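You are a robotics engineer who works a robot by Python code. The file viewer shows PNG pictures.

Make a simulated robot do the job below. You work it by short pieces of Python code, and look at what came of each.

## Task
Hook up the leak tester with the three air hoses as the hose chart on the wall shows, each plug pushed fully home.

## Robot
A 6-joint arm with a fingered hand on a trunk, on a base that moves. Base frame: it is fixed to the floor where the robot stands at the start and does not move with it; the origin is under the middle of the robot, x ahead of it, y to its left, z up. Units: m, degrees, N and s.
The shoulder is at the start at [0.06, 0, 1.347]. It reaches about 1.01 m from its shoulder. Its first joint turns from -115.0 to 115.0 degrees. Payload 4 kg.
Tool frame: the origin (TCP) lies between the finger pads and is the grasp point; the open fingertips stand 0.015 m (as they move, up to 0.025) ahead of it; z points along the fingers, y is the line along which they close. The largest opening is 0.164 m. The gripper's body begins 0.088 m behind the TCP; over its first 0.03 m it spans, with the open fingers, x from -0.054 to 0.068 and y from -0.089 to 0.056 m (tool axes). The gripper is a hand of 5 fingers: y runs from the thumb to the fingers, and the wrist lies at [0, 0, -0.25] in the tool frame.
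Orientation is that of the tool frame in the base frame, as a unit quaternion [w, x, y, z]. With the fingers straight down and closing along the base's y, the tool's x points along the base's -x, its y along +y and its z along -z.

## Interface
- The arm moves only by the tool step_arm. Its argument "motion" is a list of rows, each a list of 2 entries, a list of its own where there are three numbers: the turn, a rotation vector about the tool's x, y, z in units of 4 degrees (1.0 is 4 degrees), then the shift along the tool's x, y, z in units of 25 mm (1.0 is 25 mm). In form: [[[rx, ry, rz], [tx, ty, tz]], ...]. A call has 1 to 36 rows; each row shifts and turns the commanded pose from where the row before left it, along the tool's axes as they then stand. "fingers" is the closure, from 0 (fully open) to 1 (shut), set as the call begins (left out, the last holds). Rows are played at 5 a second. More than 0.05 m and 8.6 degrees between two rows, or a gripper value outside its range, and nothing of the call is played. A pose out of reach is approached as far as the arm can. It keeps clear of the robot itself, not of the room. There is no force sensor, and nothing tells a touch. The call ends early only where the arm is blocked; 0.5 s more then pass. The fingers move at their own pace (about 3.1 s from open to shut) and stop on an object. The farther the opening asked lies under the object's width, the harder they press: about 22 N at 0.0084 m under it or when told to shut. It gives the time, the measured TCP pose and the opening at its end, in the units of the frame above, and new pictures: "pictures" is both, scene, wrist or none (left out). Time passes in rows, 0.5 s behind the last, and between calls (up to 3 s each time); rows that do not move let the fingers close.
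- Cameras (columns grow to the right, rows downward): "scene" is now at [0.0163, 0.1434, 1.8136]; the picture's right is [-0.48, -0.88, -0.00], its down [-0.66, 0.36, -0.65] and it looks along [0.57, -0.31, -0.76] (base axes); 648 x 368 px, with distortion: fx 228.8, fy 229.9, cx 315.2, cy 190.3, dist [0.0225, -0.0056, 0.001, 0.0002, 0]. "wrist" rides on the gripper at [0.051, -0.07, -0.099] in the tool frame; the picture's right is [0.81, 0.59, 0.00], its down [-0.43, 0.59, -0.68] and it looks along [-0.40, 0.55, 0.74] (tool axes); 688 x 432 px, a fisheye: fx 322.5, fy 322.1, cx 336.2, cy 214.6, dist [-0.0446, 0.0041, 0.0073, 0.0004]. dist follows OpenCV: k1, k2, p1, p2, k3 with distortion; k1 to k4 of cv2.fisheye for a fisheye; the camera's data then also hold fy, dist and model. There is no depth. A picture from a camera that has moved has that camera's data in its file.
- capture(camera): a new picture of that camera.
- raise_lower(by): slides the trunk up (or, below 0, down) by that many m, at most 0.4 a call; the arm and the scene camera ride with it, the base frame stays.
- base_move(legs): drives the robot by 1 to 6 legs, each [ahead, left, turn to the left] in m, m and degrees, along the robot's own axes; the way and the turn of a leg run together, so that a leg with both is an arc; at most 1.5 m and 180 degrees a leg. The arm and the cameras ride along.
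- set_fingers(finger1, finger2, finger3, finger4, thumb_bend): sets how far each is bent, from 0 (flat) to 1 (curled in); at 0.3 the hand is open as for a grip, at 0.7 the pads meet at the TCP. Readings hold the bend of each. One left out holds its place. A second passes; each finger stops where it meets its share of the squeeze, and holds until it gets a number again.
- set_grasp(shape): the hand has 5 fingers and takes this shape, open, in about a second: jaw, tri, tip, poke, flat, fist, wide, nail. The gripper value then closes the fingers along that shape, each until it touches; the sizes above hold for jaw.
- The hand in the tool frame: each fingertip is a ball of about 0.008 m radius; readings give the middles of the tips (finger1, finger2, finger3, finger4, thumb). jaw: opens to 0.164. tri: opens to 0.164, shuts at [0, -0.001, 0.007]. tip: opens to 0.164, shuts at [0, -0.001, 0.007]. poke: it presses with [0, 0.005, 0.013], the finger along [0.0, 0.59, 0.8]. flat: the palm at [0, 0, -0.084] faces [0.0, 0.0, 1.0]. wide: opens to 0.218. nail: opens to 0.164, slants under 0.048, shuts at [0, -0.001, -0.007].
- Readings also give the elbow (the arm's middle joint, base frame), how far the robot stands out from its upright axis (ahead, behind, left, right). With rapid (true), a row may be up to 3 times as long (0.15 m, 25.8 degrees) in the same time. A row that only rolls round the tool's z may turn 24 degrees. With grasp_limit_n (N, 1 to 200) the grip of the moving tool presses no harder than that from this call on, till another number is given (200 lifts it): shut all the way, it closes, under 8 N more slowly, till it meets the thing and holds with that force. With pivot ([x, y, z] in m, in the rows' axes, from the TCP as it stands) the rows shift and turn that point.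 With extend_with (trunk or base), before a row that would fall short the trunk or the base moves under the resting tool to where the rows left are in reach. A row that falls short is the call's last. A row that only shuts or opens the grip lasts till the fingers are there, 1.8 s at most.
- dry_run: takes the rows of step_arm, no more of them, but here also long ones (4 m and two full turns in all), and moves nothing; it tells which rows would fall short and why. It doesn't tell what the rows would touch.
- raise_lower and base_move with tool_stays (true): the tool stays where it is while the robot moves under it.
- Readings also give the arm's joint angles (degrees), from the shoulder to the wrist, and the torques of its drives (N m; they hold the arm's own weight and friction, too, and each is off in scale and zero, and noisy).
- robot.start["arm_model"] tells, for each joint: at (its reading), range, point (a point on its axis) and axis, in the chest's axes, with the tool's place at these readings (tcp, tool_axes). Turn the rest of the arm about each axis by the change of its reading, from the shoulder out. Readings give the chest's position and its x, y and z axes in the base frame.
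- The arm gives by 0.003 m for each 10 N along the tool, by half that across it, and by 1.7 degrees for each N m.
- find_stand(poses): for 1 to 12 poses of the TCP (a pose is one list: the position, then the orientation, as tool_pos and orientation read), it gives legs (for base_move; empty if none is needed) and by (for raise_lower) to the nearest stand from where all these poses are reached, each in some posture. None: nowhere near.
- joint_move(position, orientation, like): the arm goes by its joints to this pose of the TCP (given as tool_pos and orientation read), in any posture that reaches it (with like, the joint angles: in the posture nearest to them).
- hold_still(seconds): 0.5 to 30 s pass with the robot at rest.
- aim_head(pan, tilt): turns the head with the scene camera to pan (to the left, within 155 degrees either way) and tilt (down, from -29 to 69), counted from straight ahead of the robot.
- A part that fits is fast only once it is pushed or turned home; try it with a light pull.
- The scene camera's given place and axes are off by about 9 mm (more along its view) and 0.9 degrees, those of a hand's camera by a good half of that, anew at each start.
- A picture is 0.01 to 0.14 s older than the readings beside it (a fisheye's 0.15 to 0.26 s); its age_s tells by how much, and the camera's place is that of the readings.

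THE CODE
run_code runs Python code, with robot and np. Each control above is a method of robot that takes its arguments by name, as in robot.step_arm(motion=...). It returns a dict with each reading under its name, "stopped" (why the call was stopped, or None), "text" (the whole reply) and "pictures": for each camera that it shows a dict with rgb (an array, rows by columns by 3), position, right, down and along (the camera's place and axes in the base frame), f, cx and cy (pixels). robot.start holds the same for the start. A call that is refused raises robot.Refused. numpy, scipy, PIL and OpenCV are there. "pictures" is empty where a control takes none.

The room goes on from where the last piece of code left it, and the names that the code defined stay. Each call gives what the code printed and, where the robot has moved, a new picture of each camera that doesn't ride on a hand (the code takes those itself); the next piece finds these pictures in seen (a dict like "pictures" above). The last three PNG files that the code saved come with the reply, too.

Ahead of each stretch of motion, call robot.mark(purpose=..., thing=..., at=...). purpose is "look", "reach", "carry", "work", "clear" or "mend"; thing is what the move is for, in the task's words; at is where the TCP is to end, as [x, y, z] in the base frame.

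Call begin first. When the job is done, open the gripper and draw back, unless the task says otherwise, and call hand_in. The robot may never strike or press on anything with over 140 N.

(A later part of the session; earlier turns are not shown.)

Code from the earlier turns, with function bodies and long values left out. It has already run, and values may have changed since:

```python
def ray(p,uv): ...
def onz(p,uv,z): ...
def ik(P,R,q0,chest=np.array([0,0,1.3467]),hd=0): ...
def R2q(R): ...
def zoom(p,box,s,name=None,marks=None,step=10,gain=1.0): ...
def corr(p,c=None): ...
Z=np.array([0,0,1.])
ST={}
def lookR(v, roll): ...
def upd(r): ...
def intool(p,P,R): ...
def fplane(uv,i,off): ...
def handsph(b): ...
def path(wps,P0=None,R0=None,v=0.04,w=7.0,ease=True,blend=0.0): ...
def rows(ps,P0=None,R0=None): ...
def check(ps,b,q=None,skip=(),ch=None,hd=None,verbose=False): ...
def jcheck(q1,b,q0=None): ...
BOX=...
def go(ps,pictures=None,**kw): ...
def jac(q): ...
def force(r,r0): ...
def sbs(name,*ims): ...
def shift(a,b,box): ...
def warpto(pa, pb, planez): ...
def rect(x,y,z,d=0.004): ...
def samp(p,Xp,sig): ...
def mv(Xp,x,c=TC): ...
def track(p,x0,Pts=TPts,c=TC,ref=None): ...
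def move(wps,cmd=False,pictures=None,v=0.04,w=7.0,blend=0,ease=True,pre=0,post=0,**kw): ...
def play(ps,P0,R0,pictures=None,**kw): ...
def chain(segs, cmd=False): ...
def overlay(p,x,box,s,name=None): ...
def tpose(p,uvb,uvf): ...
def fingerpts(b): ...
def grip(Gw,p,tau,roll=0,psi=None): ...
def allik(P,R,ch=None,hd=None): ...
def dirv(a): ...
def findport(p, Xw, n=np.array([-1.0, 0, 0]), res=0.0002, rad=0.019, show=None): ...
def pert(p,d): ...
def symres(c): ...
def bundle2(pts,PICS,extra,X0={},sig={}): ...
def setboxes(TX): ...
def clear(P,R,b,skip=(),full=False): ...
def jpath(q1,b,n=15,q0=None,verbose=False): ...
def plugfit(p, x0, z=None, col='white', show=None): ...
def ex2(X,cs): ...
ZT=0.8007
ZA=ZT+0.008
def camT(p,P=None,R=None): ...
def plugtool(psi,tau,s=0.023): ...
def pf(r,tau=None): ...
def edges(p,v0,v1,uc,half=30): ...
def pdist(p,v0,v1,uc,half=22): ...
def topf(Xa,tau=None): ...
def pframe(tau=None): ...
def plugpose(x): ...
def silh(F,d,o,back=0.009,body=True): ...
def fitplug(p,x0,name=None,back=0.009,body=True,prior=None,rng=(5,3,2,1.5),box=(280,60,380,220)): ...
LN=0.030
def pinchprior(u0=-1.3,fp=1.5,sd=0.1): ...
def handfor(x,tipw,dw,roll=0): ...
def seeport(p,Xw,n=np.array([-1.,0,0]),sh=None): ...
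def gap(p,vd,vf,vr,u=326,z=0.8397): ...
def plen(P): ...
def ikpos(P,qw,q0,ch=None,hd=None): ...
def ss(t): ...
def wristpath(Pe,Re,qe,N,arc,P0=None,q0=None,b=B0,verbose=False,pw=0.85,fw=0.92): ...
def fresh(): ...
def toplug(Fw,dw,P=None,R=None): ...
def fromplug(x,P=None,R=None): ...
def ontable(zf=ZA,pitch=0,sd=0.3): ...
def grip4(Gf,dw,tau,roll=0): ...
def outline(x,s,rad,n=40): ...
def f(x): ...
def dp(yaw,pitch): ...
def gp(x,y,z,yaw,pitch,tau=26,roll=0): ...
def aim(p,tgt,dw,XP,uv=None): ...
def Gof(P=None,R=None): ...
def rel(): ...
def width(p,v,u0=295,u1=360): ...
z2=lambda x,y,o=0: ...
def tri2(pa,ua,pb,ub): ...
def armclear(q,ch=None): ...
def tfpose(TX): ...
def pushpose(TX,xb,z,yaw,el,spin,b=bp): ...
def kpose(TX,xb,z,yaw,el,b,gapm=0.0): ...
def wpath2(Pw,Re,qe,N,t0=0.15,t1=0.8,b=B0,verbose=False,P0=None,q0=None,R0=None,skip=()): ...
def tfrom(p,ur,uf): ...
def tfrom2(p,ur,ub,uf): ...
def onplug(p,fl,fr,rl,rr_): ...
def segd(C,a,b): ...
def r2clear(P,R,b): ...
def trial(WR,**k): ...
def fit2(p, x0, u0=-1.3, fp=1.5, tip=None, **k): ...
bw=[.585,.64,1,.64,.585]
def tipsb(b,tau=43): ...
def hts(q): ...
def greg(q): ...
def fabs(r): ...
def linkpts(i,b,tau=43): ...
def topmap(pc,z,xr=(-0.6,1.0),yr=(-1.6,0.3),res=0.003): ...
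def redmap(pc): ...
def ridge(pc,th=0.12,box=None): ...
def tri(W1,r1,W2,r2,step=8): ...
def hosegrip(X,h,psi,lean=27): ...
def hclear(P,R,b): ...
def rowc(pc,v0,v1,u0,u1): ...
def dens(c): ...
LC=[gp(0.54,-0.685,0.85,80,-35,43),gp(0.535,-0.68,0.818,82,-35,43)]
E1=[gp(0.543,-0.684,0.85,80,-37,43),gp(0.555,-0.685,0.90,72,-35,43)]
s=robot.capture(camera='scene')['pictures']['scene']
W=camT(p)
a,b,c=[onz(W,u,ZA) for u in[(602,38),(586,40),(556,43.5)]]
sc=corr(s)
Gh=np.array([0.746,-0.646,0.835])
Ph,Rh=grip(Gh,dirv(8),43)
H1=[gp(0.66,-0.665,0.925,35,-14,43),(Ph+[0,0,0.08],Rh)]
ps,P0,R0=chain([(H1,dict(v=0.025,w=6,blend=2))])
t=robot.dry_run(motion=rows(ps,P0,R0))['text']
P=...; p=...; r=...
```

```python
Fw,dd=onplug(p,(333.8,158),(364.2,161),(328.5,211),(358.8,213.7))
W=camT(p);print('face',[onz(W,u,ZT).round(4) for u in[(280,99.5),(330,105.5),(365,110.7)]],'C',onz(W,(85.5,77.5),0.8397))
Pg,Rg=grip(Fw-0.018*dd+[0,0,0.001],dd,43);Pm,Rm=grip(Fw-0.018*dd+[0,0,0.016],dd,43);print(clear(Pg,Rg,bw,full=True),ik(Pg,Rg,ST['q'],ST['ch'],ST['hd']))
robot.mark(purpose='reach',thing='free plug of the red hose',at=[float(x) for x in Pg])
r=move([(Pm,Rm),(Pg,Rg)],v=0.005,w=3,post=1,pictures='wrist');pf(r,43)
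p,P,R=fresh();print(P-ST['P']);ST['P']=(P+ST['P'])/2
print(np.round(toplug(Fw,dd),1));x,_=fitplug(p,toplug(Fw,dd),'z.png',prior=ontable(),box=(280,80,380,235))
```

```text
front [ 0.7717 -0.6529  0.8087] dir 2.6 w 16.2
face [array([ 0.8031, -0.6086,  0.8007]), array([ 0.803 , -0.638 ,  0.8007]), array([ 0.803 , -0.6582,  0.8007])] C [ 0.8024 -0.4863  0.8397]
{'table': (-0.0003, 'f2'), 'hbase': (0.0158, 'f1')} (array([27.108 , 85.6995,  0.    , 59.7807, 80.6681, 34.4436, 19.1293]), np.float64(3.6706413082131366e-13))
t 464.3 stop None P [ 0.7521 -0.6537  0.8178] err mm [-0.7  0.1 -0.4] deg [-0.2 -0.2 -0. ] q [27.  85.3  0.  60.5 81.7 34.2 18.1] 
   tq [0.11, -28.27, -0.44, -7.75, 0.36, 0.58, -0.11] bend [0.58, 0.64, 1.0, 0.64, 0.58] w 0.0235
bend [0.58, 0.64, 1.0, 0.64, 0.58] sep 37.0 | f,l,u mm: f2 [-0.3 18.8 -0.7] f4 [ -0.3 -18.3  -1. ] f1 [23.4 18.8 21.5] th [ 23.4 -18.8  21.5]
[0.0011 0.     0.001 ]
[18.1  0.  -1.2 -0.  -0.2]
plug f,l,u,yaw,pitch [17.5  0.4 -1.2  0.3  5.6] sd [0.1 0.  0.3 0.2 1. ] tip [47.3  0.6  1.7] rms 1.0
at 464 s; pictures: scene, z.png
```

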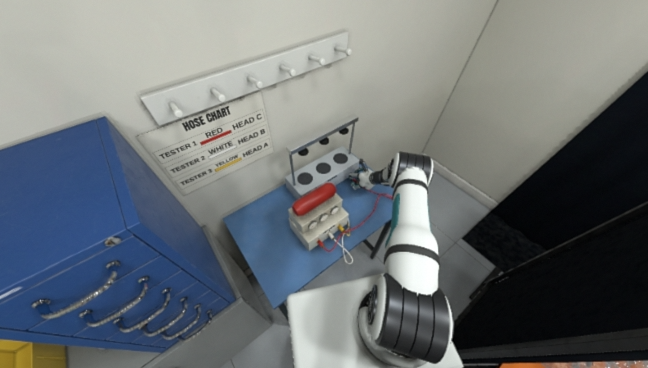

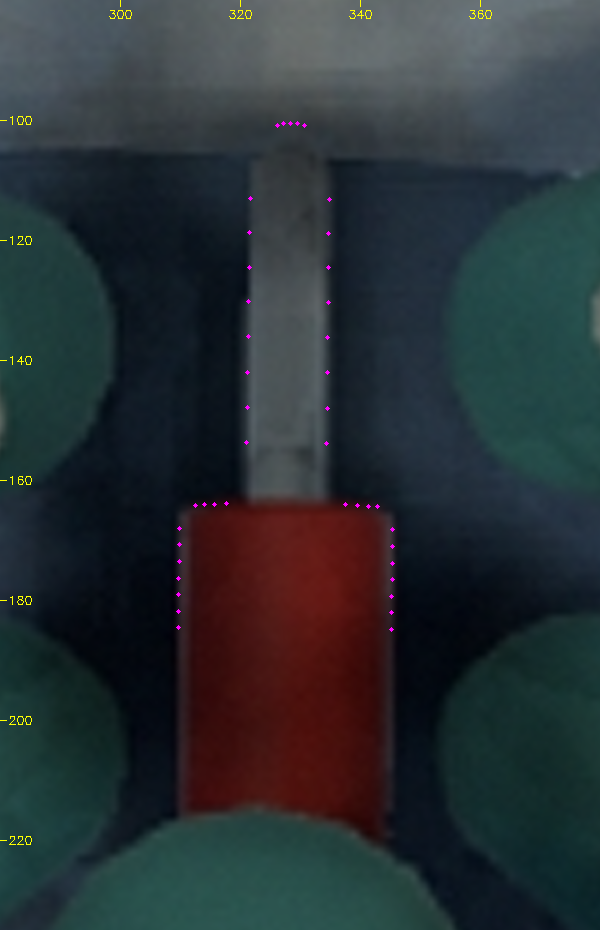

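```python
r=upd(robot.set_fingers(finger2=0.684,finger4=0.684));o=pf(r,43)
if np.linalg.norm(o[1]-o[3])>28.5 or abs(r['bend'][1]-r['bend'][3])>0.021:
    r=upd(robot.set_fingers(finger2=0.684,finger4=0.684));o=pf(r,43)
p,P,R=fresh();zoom(p,(270,80,390,235),5,'p.png',step=10,gain=1.5)
if np.linalg.norm(o[1]-o[3])<29:
    tC=np.array([0.8028,-0.4850,0.8397]);PC0,RC0=grip(tC-0.066*dirv(0),dirv(3),43,33)
    robot.mark(purpose='carry',thing='red hose plug to head C',at=[float(x) for x in PC0])
    ps,P0,R0=chain([([(ST['Pc']+[-0.0015,0,0.004],ST['Rc'])],dict(v=0.0015,ease=False)),([(ST['Pc']+[-0.008,0.002,0.014],ST['Rc']),gp(0.733,-0.63,0.84,4,0,43,4)],dict(v=0.006,w=3,blend=1))],cmd=True)
    r=play(ps,P0,R0,pictures='wrist');pf(r,43)
    p,P,R=fresh();XP=fit2(p,[18,0,-1.5,0,0],u0=-1.5)
```

```text
bend [0.58, 0.66, 1.0, 0.66, 0.58] sep 28.9 | f,l,u mm: f2 [ 2.3 13.8  1.1] f4 [  1.4 -15.   -0.6] f1 [23.4 18.8 21.5] th [ 23.4 -18.8  21.5]
bend [0.58, 0.67, 1.0, 0.66, 0.58] sep 27.3 | f,l,u mm: f2 [ 1.8 12.9 -0.3] f4 [  0.7 -14.4  -0.3] f1 [23.4 18.8 21.5] th [ 23.4 -18.8  21.5]
t 469.0 stop None P [ 0.7323 -0.6304  0.8481] err mm [ 0.2  0.3 -0.3] deg [-0.  -0.3 -0. ] q [28.3 78.8  0.  69.6 80.6 37.9 18.2] 
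   tq [0.53, -27.54, -0.37, -7.35, 0.4, 0.75, -0.13] bend [0.58, 0.66, 1.0, 0.66, 0.58] w 0.0235
bend [0.58, 0.66, 1.0, 0.66, 0.58] sep 28.1 | f,l,u mm: f2 [ 0.8 13.7 -1.3] f4 [  0.7 -14.4  -0.3] f1 [23.4 18.8 21.5] th [ 23.4 -18.8  21.5]
plug f,l,u,yaw,pitch [17.7  0.3 -1.5  1.8  0. ] sd [0.  0.1 0.1 0.2 0.2] tip [47.7  1.3 -1.5] rms 0.4
at 469 s; pictures: scene, p.png, z.png
```

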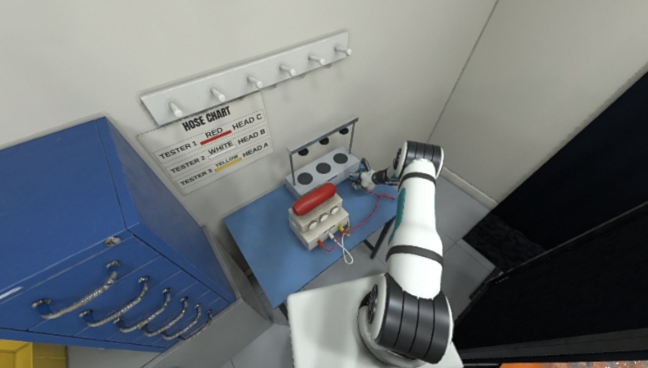

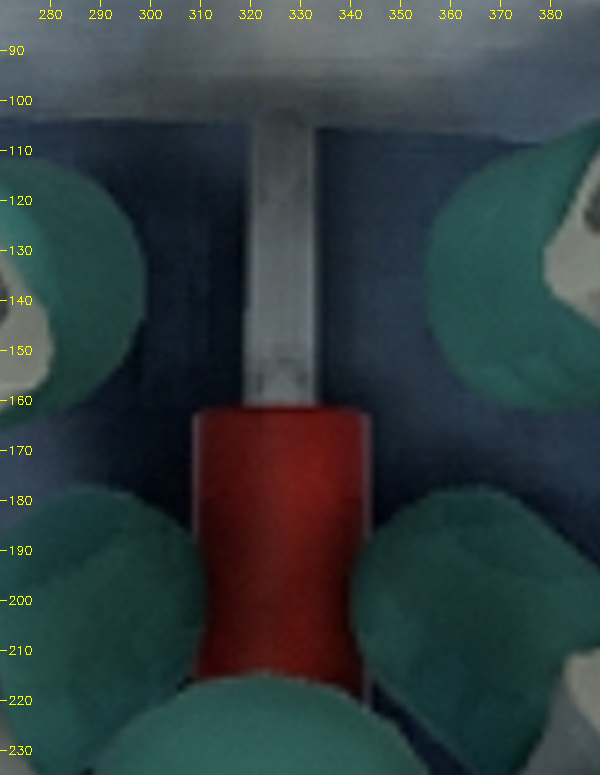

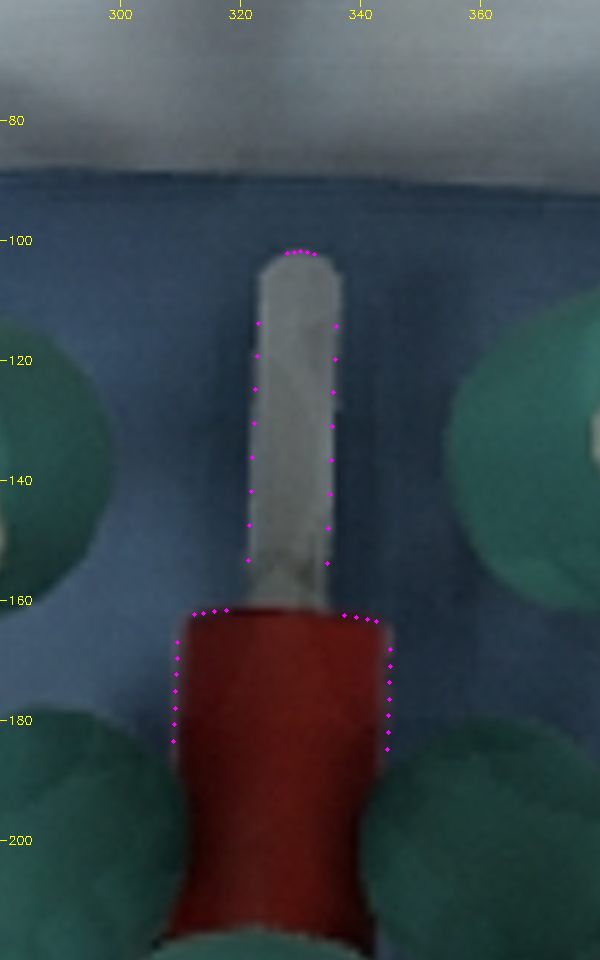

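```python
BOX.pop('wloop',None)
W=camT(p);zoom(p,(0,0,344,432),2.4,'w.png',step=20,gain=1.3)
dT=dirv(0);lT=np.cross(Z,dT);tgt=tC.copy()
for roll in(30,35,40,45):
    out=[]
    for dx in(0.016,-0.010):
        Pq,Rq=handfor(XP,tgt-dx*dT,dT,roll);out.append(clear(Pq,Rq,[.585,.67,1,.67,.585],full=True))
    for dx,b in[(0.057,[.635,.635,1,.635,.635]),(0.032,[.635,.68,1,.68,.635])]:
        Pq,Rq=grip(tgt-dx*dT,dirv(2),44,roll);out.append(clear(Pq,Rq,b,full=True))
    print(roll,ik(Pq,Rq,ST['q'],ST['ch'],ST['hd'])[0].round(0))
    for o in out:print('    ',{k:v for k,v in o.items() if v[0]<0.02})
```

```text
30 [21. 80.  0. 73. 82. 50. 38.]
     {'tlow': (0.0066, 'f4'), 'tup': (0.0112, 'f4')}
     {'tlow': (0.0066, 'f4'), 'tup': (0.0112, 'f4'), 'hbase': (0.0047, 'f1')}
     {'table': (0.0193, 'f2'), 'tlow': (0.0009, 'f4'), 'tup': (0.0053, 'f4')}
     {'tlow': (0.0069, 'f4'), 'tup': (0.012, 'f4'), 'hbase': (0.0053, 'f1')}
35 [22. 83.  0. 69. 79. 54. 44.]
     {'tlow': (0.0107, 'f4'), 'tup': (0.0149, 'f4')}
     {'tlow': (0.0107, 'f4'), 'tup': (0.0149, 'f4'), 'hbase': (0.0047, 'f1')}
     {'table': (0.0178, 'f2'), 'tlow': (0.0051, 'f4'), 'tup': (0.0091, 'f4')}
     {'tlow': (0.0108, 'f4'), 'tup': (0.0153, 'f4'), 'hbase': (0.0053, 'f1')}
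40 [23. 85.  0. 65. 77. 58. 50.]
     {'tlow': (0.0149, 'f4'), 'tup': (0.0189, 'f4')}
     {'tlow': (0.0149, 'f4'), 'tup': (0.0189, 'f4'), 'hbase': (0.0047, 'f1')}
     {'table': (0.0155, 'f2'), 'tlow': (0.0095, 'f4'), 'tup': (0.0135, 'f4')}
     {'tlow': (0.0148, 'f4'), 'tup': (0.019, 'f4'), 'hbase': (0.0053, 'f1')}
45 [23. 88.  0. 60. 75. 63. 55.]
     {'table': (0.0156, 'f2'), 'tlow': (0.0192, 'f4')}
     {'table': (0.0156, 'f2'), 'tlow': (0.0192, 'f4'), 'hbase': (0.0047, 'f1')}
     {'table': (0.0112, 'f2'), 'tlow': (0.0143, 'f4'), 'tup': (0.0181, 'f4')}
     {'table': (0.0162, 'f2'), 'tlow': (0.019, 'f4'), 'hbase': (0.0053, 'f1')}
at 469 s; pictures: w.png
```

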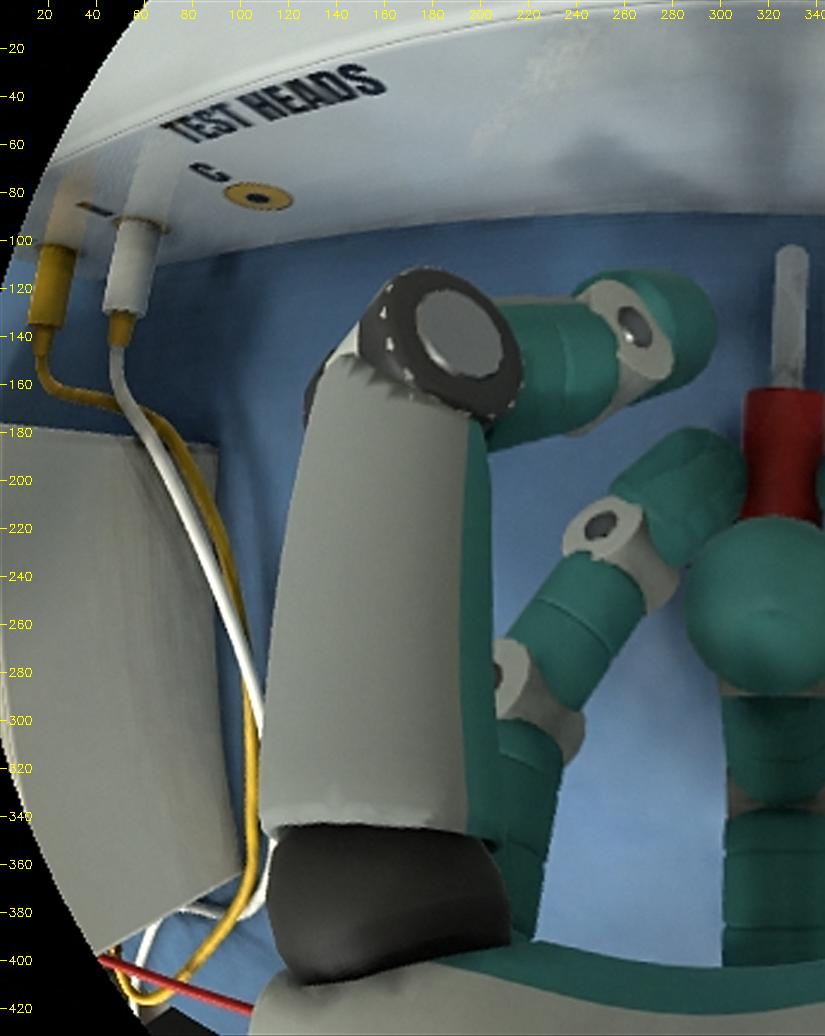

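```python
print('corners',onz(W,(90,184),ZT),onz(W,(100,363),ZT),'C',onz(W,(107.3,81.7),0.8397));VC=[(W,(107.3,81.7))]
ROLL=38;Pa,Ra=handfor(XP,tgt-0.014*dT,dT,ROLL);Pb,Rb=handfor(XP,tgt-0.018*dT-0.04*lT+0.003*Z,dT,ROLL-4)
ps,P0,R0=chain([([(Pb,Rb),(Pa,Ra)],dict(v=0.012,w=3.5,blend=2))],cmd=True);check(ps,[.585,.67,1,.67,.585]);t=robot.dry_run(motion=rows(ps,P0,R0))['text'];print(t[:50])
if t.startswith('every'):
    r=play(ps+[ps[-1]],P0,R0,pictures='wrist');pf(r,43)
    p,P,R=fresh();print(P-ST['P']);ST['P']=(P+ST['P'])/2;zoom(p,(0,0,688,432),1.5,'w.png',step=50);XP=fit2(p,XP,u0=-1.5);zoom(p,(295,50,365,120),12,'p.png',gain=1.3)
```

```text
corners [ 0.7382 -0.4375  0.8007] [ 0.5861 -0.4386  0.8007] C [ 0.803  -0.4812  0.8397]
n 13 ikerr 0.0 dq 4 qend [25. 82.  0. 72. 78. 57. 43.] clear (0.0132, 'tlow', 'f4', 12)
every row is in reach
fingertips at the last pose,
t 472.1 stop None P [ 0.7402 -0.4917  0.8484] err mm [ 0.  -0.4  1. ] deg [-0.1  0.1 -0.1] q [24.8 81.6  0.  72.6 78.3 57.1 42.9] 
   tq [0.61, -26.44, -0.33, -5.99, 0.45, 1.05, -0.17] bend [0.58, 0.66, 1.0, 0.66, 0.58] w 0.0235
bend [0.58, 0.66, 1.0, 0.66, 0.58] sep 28.1 | f,l,u mm: f2 [ 0.8 13.7 -1.3] f4 [  0.7 -14.4  -0.3] f1 [23.4 18.8 21.5] th [ 23.4 -18.8  21.5]
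[-0.0004  0.0018  0.0008]
plug f,l,u,yaw,pitch [17.7  0.2 -1.9  1.5 -1.2] sd [0.  0.  0.1 0.2 0.2] tip [47.7  1.  -2.5] rms 0.5
at 472 s; pictures: scene, w.png, z.png, p.png
```

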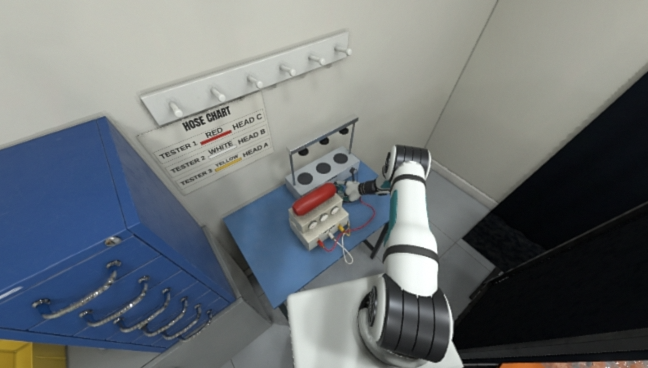

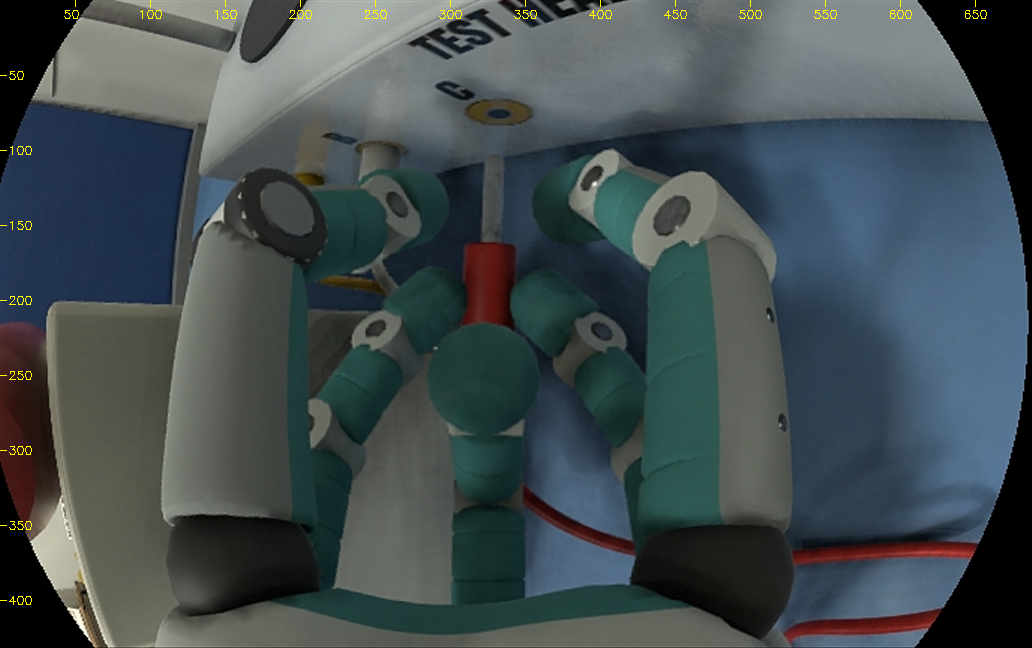

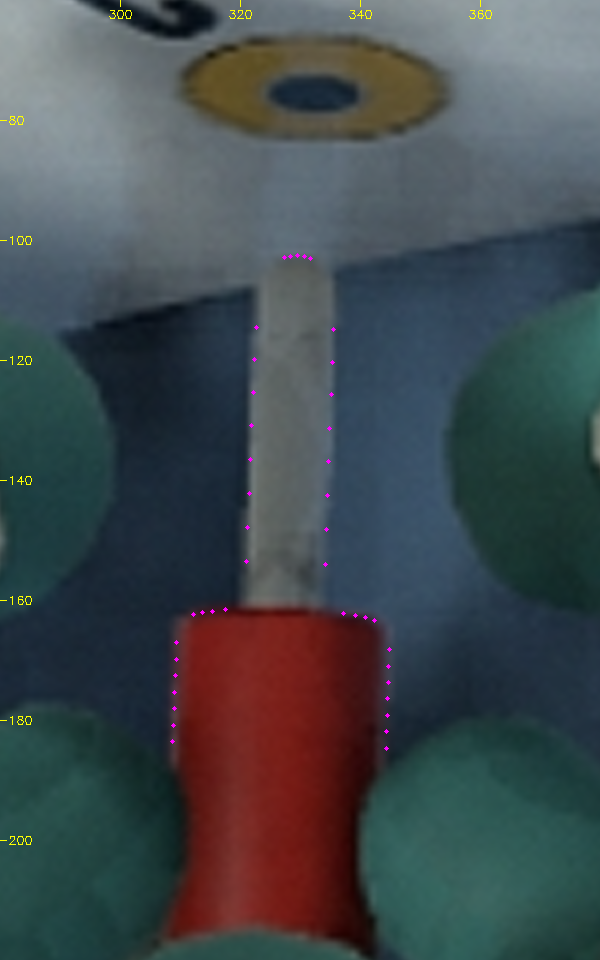

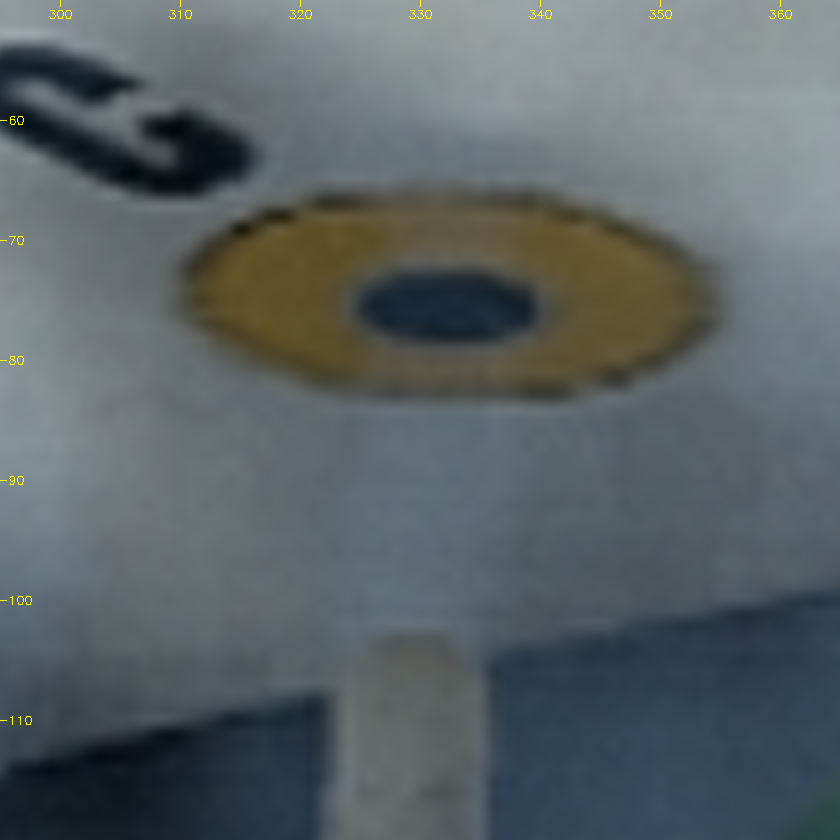

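```python
Xz=aim(p,tgt,dT,XP,uv=(332.3,75.5));W=camT(p)
print('face',[onz(W,u,ZT).round(4) for u in[(300,112.3),(345,103.8),(400,93),(500,84)]])
tgt=Xz.copy();Pa,Ra=handfor(XP,tgt-0.003*dT,dT,ROLL)
err=ST['P']-ST['Pc'];print(err)
r=move([(Pa,Ra)],v=0.004,w=1.5,post=1,pictures='wrist');pf(r,43)
p,P,R=fresh();print(P-ST['P']);ST['P']=(P+ST['P'])/2;zoom(p,(295,65,365,135),12,'p.png',gain=1.3);zoom(p,(280,60,380,220),6,'z.png',gain=1.3)
```

```text
port by height [ 0.8035 -0.4841  0.8397] tip [ 0.7886 -0.4837  0.8404] | port-tip along,right,up mm [14.9  0.4 -0.7] | plug yaw,pitch off -0.9 -0.9
face [array([ 0.805 , -0.4253,  0.8007]), array([ 0.8039, -0.4635,  0.8007]), array([ 0.8044, -0.5011,  0.8007]), array([ 0.8027, -0.5576,  0.8007])]
[-0.0002  0.0005  0.0014]
t 473.6 stop None P [ 0.7524 -0.491   0.8457] err mm [ 0.8 -0.5 -1.6] deg [0.5 0.  0. ] q [24.  82.9  0.  70.7 79.8 57.3 43.5] 
   tq [0.26, -27.23, -0.29, -5.6, 0.6, 0.99, -0.26] bend [0.58, 0.66, 1.0, 0.66, 0.58] w 0.0235
bend [0.58, 0.66, 1.0, 0.66, 0.58] sep 28.1 | f,l,u mm: f2 [ 0.8 13.7 -1.3] f4 [  0.7 -14.4  -0.3] f1 [23.4 18.8 21.5] th [ 23.4 -18.8  21.5]
[ 0.0001  0.0003 -0.    ]
at 474 s; pictures: scene, p.png, z.png
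```

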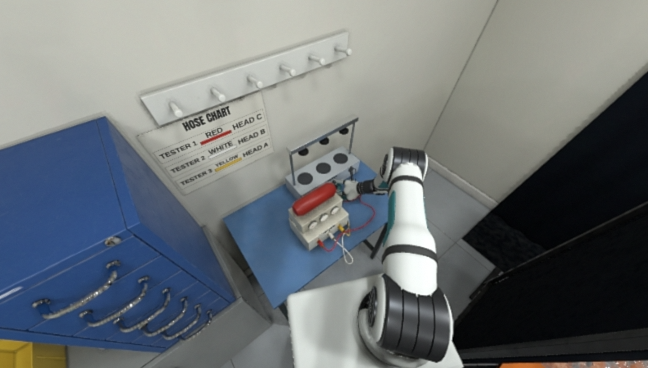

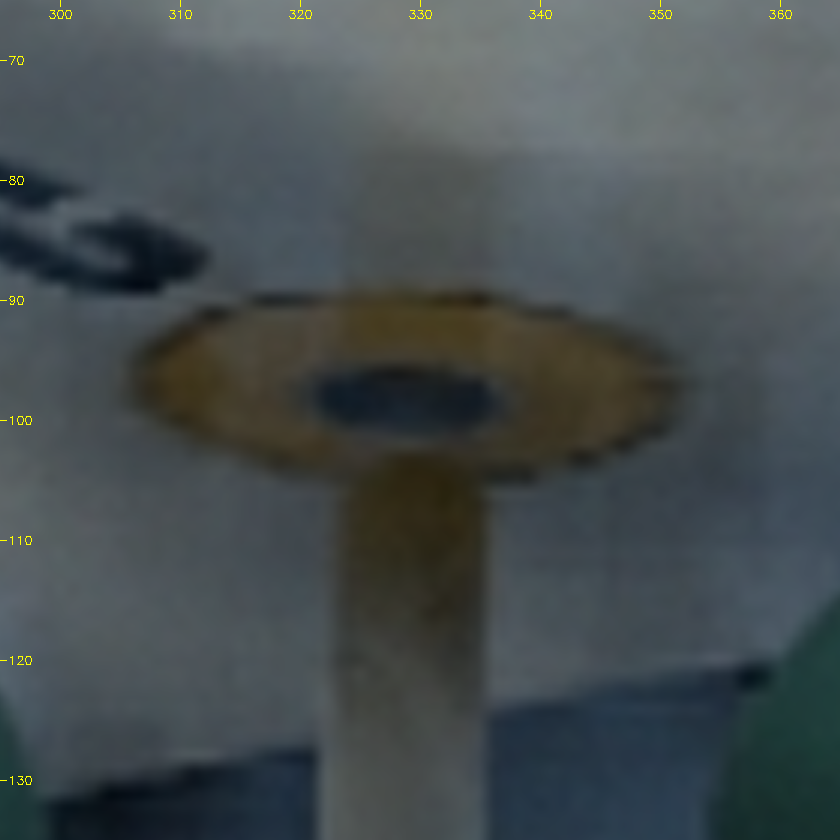

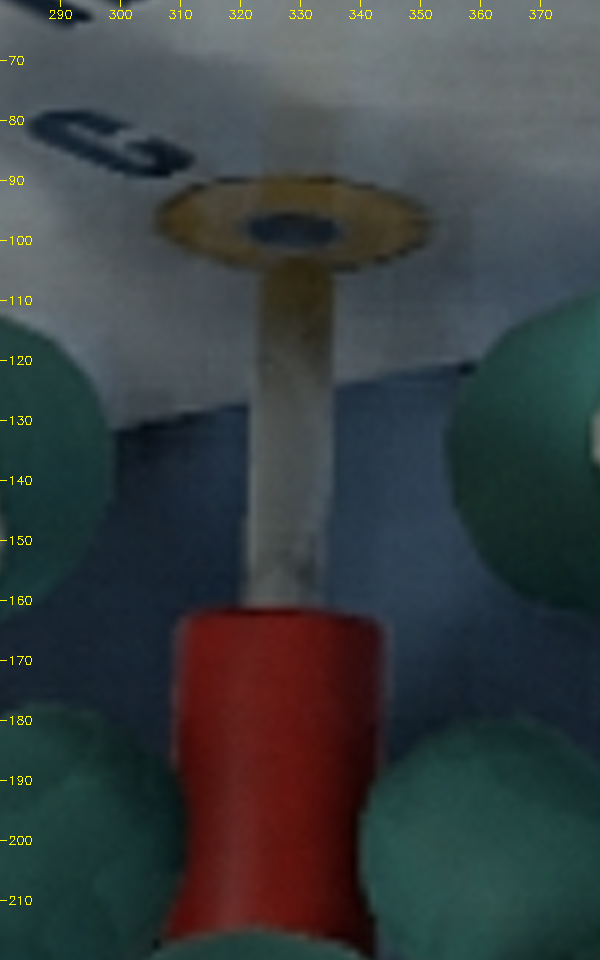

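```python
Xz=aim(p,tgt,dT,XP,uv=(328.8,98.2));W=camT(p);o,d=ray(W,(328.8,98.2))
G_,M_=pframe();Mw=ST['R']@M_;F,dw=fromplug(XP);tip=F+dw*LN
for xf in(0.8030,0.8035,0.804):
    X=o+d*(xf-o[0])/d[0];print(xf,X,((X-tip)@Mw*1000).round(1))
print('by height, hand axes f,l,u',((Xz-tip)@Mw*1000).round(1),((tgt-tip)@Mw*1000).round(1))
print('face',[onz(W,u,ZT).round(4) for u in[(300,131.8),(318,128),(340,123.8),(355,121.3)]])
```

```text
port by height [ 0.803  -0.4852  0.8397] tip [ 0.8013 -0.4844  0.8381] | port-tip along,right,up mm [1.8 0.8 1.6] | plug yaw,pitch off -0.0 -0.0
0.803 [ 0.803  -0.4853  0.8398] [ 1.8 -0.3  1.8]
0.8035 [ 0.8035 -0.4845  0.8388] [ 2.2 -0.3  0.6]
0.804 [ 0.804  -0.4837  0.8379] [ 2.7 -0.4 -0.7]
by height, hand axes f,l,u [ 1.8 -0.3  1.7] [ 2.2 -1.2  1. ]
face [array([ 0.8042, -0.4285,  0.8007]), array([ 0.8042, -0.4445,  0.8007]), array([ 0.8041, -0.462 ,  0.8007]), array([ 0.8039, -0.473 ,  0.8007])]
at 474 s; pictures: none, as the robot has not moved
```

```python
r0=r;Pf=ST['Pc']+0.013*dT+0.0007*Z
robot.mark(purpose='work',thing='red hose plug into head C',at=[float(x) for x in Pf])
r=move([(ST['Pc']+0.001*dT+0.0009*Z,ST['Rc']),(Pf,ST['Rc'])],cmd=True,v=0.0015,post=1,pictures='wrist');pf(r,43);print(force(r,r0))
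p,P,R=fresh();print(P-ST['P']);ST['P']=(P+ST['P'])/2;zoom(p,(270,70,390,230),6,'z.png',gain=1.4);print(rel())
```

```text
t 475.8 stop None P [ 0.764  -0.491   0.8474] err mm [-0.6 -0.5 -0.6] deg [0.5 0.  0. ] q [23.2 83.6  0.  68.6 79.6 57.1 45.3] 
   tq [-0.55, -27.22, -0.35, -6.73, 0.8, 0.96, -0.21] bend [0.58, 0.66, 1.0, 0.66, 0.58] w 0.0235
bend [0.58, 0.66, 1.0, 0.66, 0.58] sep 26.2 | f,l,u mm: f2 [ 0.5 12.4 -0.9] f4 [  1.2 -13.8  -0.5] f1 [23.4 18.8 21.5] th [ 23.4 -18.8  21.5]
[ 2.7 -0.1 -0.7]
[-0.0007 -0.0005 -0.0005]
[-38.7  -1.9   0.8]
at 476 s; pictures: scene, z.png
```

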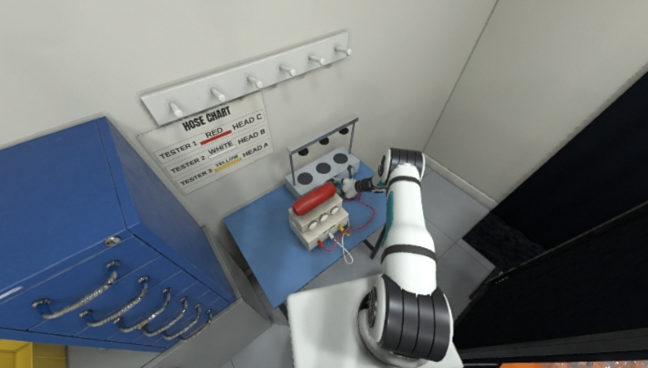

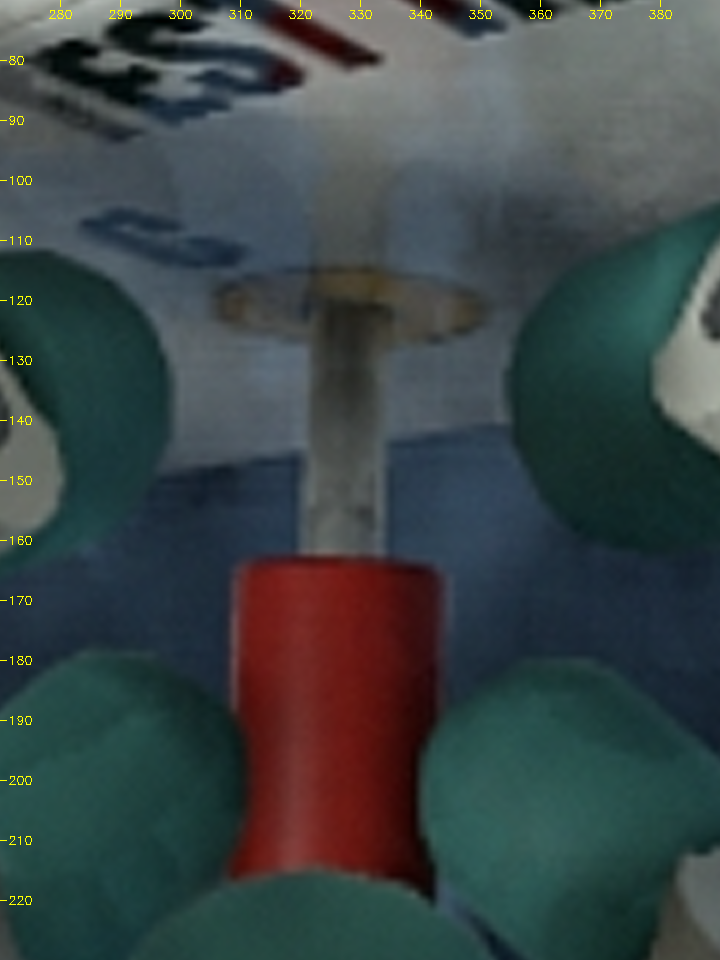

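```python
r=upd(robot.set_fingers(finger1=0.635,finger2=0.64,finger4=0.64,thumb_bend=0.635));pf(r,43)
p,P,R=fresh();ST['P']=(P+ST['P'])/2;zoom(p,(270,70,390,230),5,'p.png',gain=1.4)
tgt=np.array([0.8033,-0.4848,0.8393])
Pb,Rb=grip(tgt-0.057*dT-0.0023*Z,dT,44.5,ROLL);print(clear(Pb,Rb,[.635,.635,1,.635,.635],full=True), clear(Pb+0.026*dT,Rb,[.635,.69,1,.69,.635],full=True))
robot.mark(purpose='reach',thing='shoulder of the red plug in head C',at=[float(x) for x in Pb])
r=move([(Pb,Rb)],v=0.006,w=2,post=1,pictures='wrist',grasp_limit_n=200)
p,P,R=fresh();print(P-ST['P']);ST['P']=(P+ST['P'])/2;zoom(p,(270,70,390,230),6,'z.png',gain=1.4);print(rel())
```

```text
bend [0.63, 0.64, 1.0, 0.64, 0.63] sep 36.3 | f,l,u mm: f2 [-0.8 17.4 -1. ] f4 [ -1.5 -18.9  -0.7] f1 [17.4 13.6 16.3] th [ 17.4 -13.8  16.4]
{'table': (0.0138, 'f2'), 'tlow': (0.0059, 'f4'), 'tup': (0.0101, 'f4')} {'table': (0.0199, 'f2'), 'tlow': (0.0123, 'f4'), 'tup': (0.0172, 'f4'), 'hbase': (0.0046, 'f1')}
t 478.6 stop None P [ 0.7478 -0.4898  0.845 ] err mm [2.6 0.2 1.4] deg [ 0.1 -0.4  0.1] q [24.1 82.   0.  73.1 81.6 56.1 41.9] 
   tq [0.11, -26.21, -0.28, -6.08, 0.4, 1.03, -0.14] bend [0.63, 0.64, 1.0, 0.64, 0.63] w 0.0114
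[-0.0014 -0.     -0.0017]
[-55.1   0.2  -1.8]
at 479 s; pictures: scene, p.png, z.png
```

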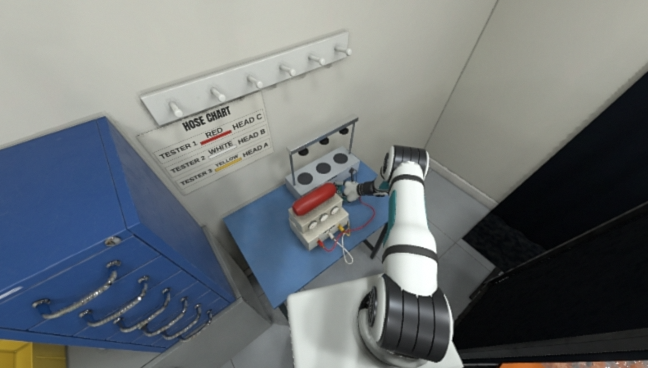

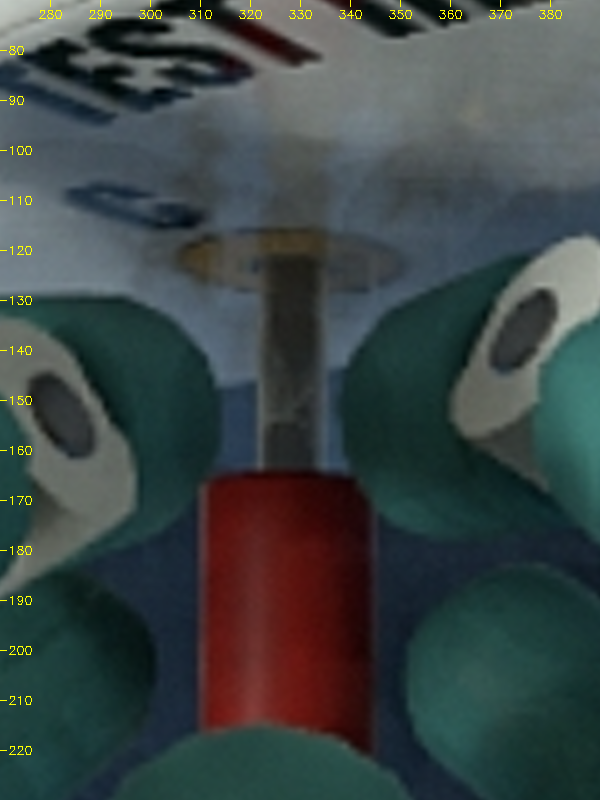

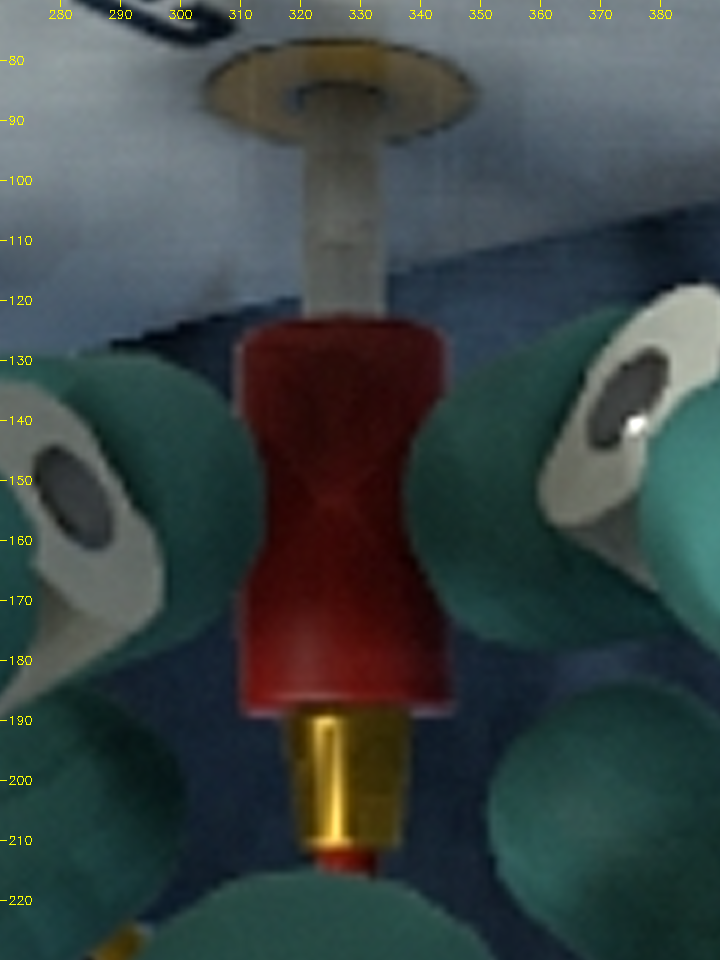

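```python
r=upd(robot.set_fingers(finger2=0.692,finger4=0.692));o=pf(r,43);r0=r
p,P,R=fresh();zoom(p,(270,70,390,230),5,'z.png',gain=1.4)
if np.linalg.norm(o[1]-o[3])<24:
    Pf=ST['Pc']+0.029*dT+0.002*Z
    robot.mark(purpose='work',thing='push red plug home in head C',at=[float(x) for x in Pf])
    r=move([(ST['Pc']+0.008*dT,ST['Rc']),(Pf,ST['Rc'])],cmd=True,v=0.003,post=1,pictures='wrist');pf(r,43);print(force(r,r0),fabs(r))
    p,P,R=fresh();ST['P']=(P+ST['P'])/2;zoom(p,(270,70,390,230),6,'p.png',gain=1.6);print(rel())
```

```text
bend [0.63, 0.69, 1.0, 0.68, 0.63] sep 21.2 | f,l,u mm: f2 [ 2.6 10.7  1.2] f4 [  2.2 -10.5   1.5] f1 [17.4 13.6 16.3] th [ 17.4 -13.8  16.4]
t 482.8 stop None P [ 0.7705 -0.4922  0.8465] err mm [-3.7 -2.2  0.9] deg [-0.2  0.   0.2] q [22.3 83.3  0.  68.8 80.8 55.4 45.9] 
   tq [-5.31, -29.84, -0.23, -9.8, 2.24, 1.16, -0.16] bend [0.63, 0.68, 1.0, 0.67, 0.63] w 0.0114
bend [0.63, 0.68, 1.0, 0.67, 0.63] sep 21.4 | f,l,u mm: f2 [-0.9  9.7 -1. ] f4 [ -1.7 -11.6  -1.1] f1 [17.4 13.6 16.3] th [ 17.4 -13.8  16.4]
[13.7  1.1 -2.8] [14.8  1.5 -2.7]
[-32.   -1.8   0.3]
at 483 s; pictures: scene, z.png, p.png
```

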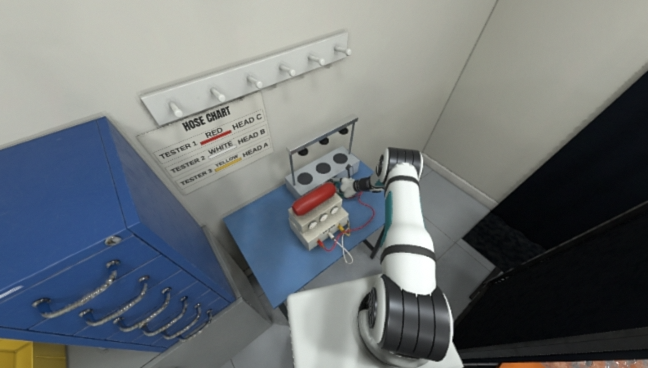

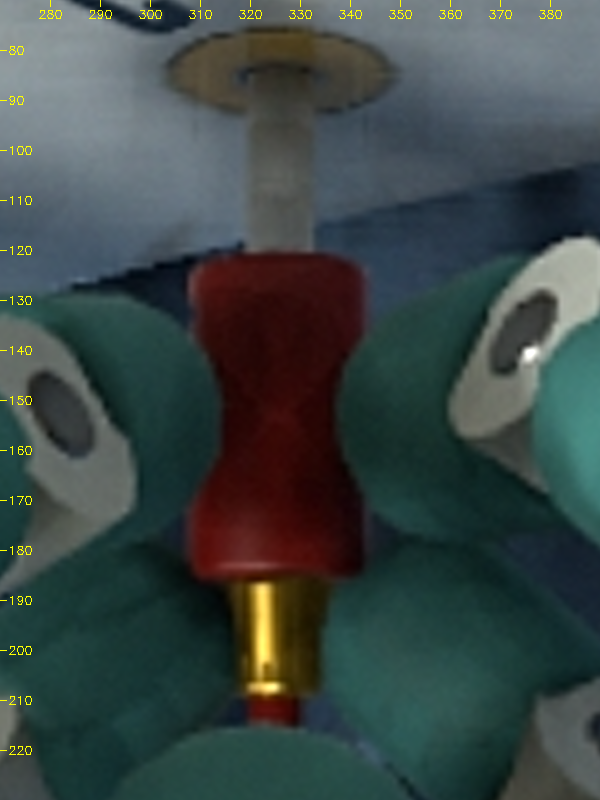

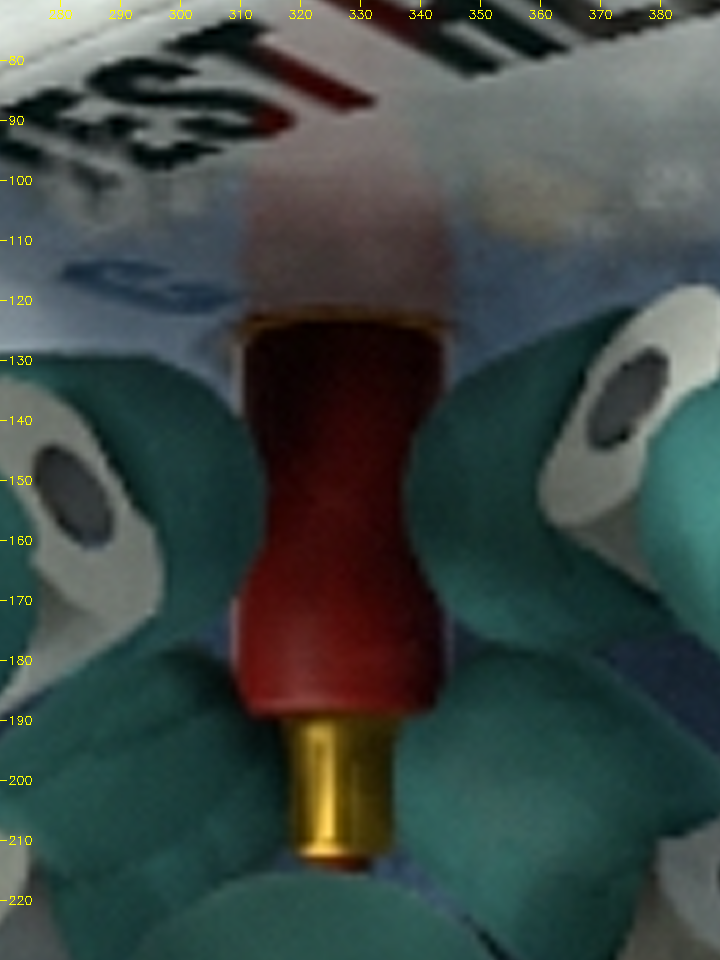

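```python
r=move([(ST['Pc']+0.003*dT,ST['Rc'])],cmd=True,v=0.002,post=1,pictures='wrist');pf(r,43);print(force(r,r0),rel())
p1,P,R=fresh();zoom(p1,(290,95,365,205),7,'p.png',gain=1.7)
Pf=ST['Pc']-0.020*dT
robot.mark(purpose='work',thing='light pull on the red plug in head C',at=[float(x) for x in Pf])
r=move([(Pf,ST['Rc'])],cmd=True,v=0.004,post=1,pictures='wrist');pf(r,43);print(force(r,r0),fabs(r))
p,P,R=fresh();ST['P']=(P+ST['P'])/2;zoom(p,(170,70,430,230),4,'z.png',gain=1.5,step=20);print(rel())
```

```text
t 483.9 stop None P [ 0.7703 -0.4897  0.8465] err mm [-6.9  0.3  0.9] deg [0.  0.2 0.3] q [22.1 83.5  0.  68.4 80.6 55.5 46.3] 
   tq [-5.69, -32.4, -0.48, -12.0, 3.42, 0.48, -0.25] bend [0.63, 0.68, 1.0, 0.67, 0.63] w 0.0114
bend [0.63, 0.68, 1.0, 0.67, 0.63] sep 21.0 | f,l,u mm: f2 [-1.7 10.7 -1. ] f4 [ -0.9 -10.3  -2.5] f1 [17.4 13.6 16.3] th [ 17.4 -13.8  16.4]
[19.8 -1.7 -4.3] [-31.9   0.3   0.6]
t 485.6 stop None P [ 0.7601 -0.4897  0.8458] err mm [2.9 0.3 0.2] deg [-0.  -0.3 -0. ] q [23.2 82.4  0.  71.5 81.7 55.7 43.4] 
   tq [1.45, -27.68, -0.38, -5.73, 0.37, 0.91, -0.19] bend [0.63, 0.69, 1.0, 0.69, 0.63] w 0.0114
bend [0.63, 0.69, 1.0, 0.69, 0.63] sep 16.9 | f,l,u mm: f2 [-0.4  8.1 -1. ] f4 [ 0.2 -8.7  0. ] f1 [17.4 13.6 16.3] th [ 17.4 -13.8  16.4]
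[-3.8 -1.2  1. ] [-2.3 -1.   1. ]
[-42.8   0.3   0.3]
at 486 s; pictures: scene, p.png, z.png
```

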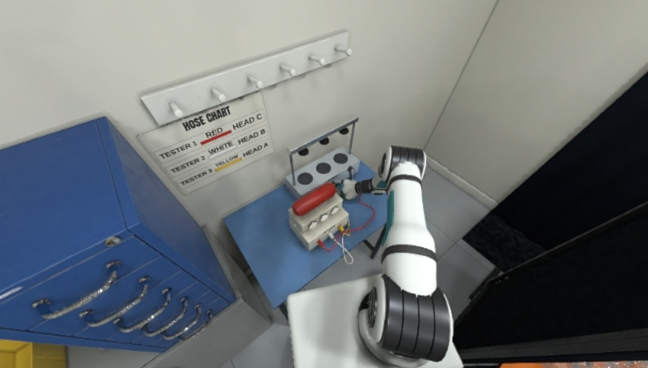

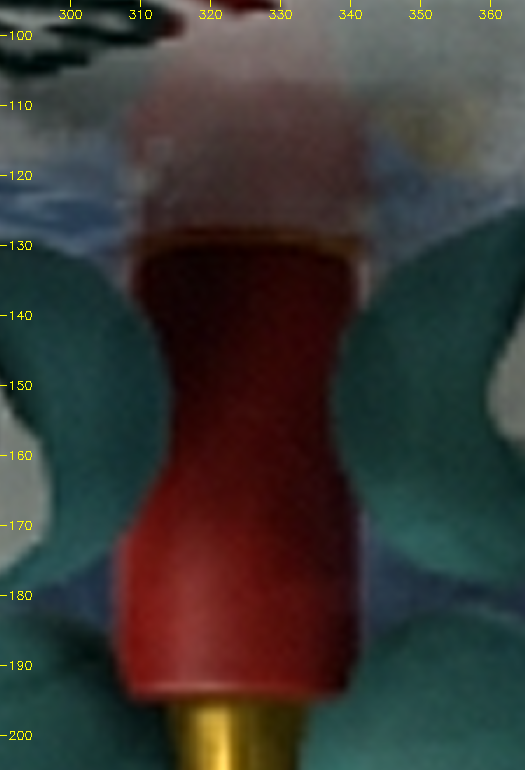

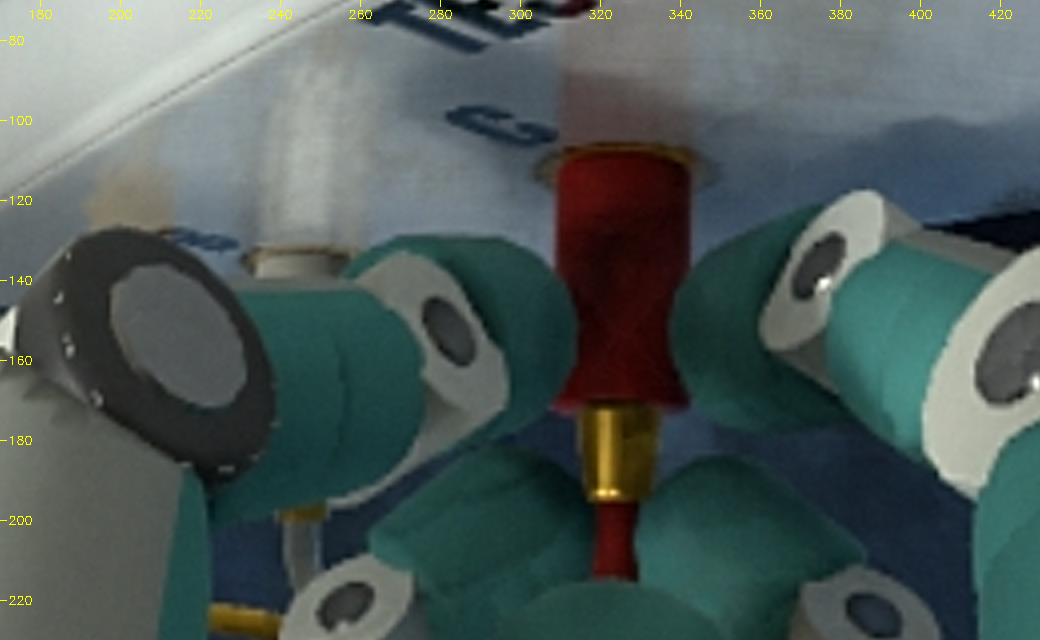

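```python
BOX['rC']=([0.765,-0.493,0.831],[0.803,-0.477,0.848])
G=Gof();uw=(ST['R']@pframe()[1])[:,2]
C1=[grip(G+0.03*uw-0.004*dT,dT,44.5,ROLL),gp(0.735,-0.535,0.90,6,-3,43,30)]
robot.mark(purpose='clear',thing='red hose plug in head C',at=[float(x) for x in C1[-1][0]])
r=upd(robot.set_fingers(finger1=0.60,finger2=0.64,finger4=0.64,thumb_bend=0.60));pf(r,43)
ps,P0,R0=chain([(C1,dict(v=0.012,w=3,blend=1))]);check(ps,[.6,.64,1,.64,.6]);print([clear(a,b,[.6,.64,1,.64,.6]) for a,b in ps])
if min(clear(a,b,[.6,.64,1,.64,.6],skip=('rC',))[0] for a,b in ps)>0.004:
    r=play(ps,P0,R0,pictures='wrist')
    p,P,R=fresh();ST['P']=(P+ST['P'])/2;zoom(p,(0,0,688,432),1.5,'w.png',step=50,gain=1.2);zoom(p,(170,40,400,200),4.5,'z.png',gain=1.5,step=20)
```

```text
bend [0.6, 0.64, 1.0, 0.64, 0.6] sep 38.4 | f,l,u mm: f2 [-0.2 18.8 -1.4] f4 [ -1.2 -19.5  -1.2] f1 [21.  16.6 18.5] th [ 21.2 -16.9  19.8]
n 8 ikerr 0.0 dq 3 qend [26. 73.  0. 73. 66. 55. 49.] clear (0.0027, 'rC', 'f4', 0)
[(0.0027, 'rC', 'f4'), (0.0101, 'rC', 'f4'), (0.0174, 'hbase', 'f1'), (0.0207, 'hbase', 'f1'), (0.0246, 'hbase', 'f1'), (0.0288, 'hbase', 'f1'), (0.0338, 'hbase', 'f1'), (0.0381, 'hbase', 'f1')]
t 488.7 stop None P [ 0.7325 -0.5381  0.9082] err mm [-2.4  1.2  0.8] deg [-0.1  0.3 -0.2] q [26.2 72.4  0.  74.2 65.7 54.2 48.8] 
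   tq [0.17, -27.51, -0.27, -6.94, 0.51, 0.84, -0.14] bend [0.6, 0.64, 1.0, 0.64, 0.6] w 0.0182
at 489 s; pictures: scene, w.png, z.png
```

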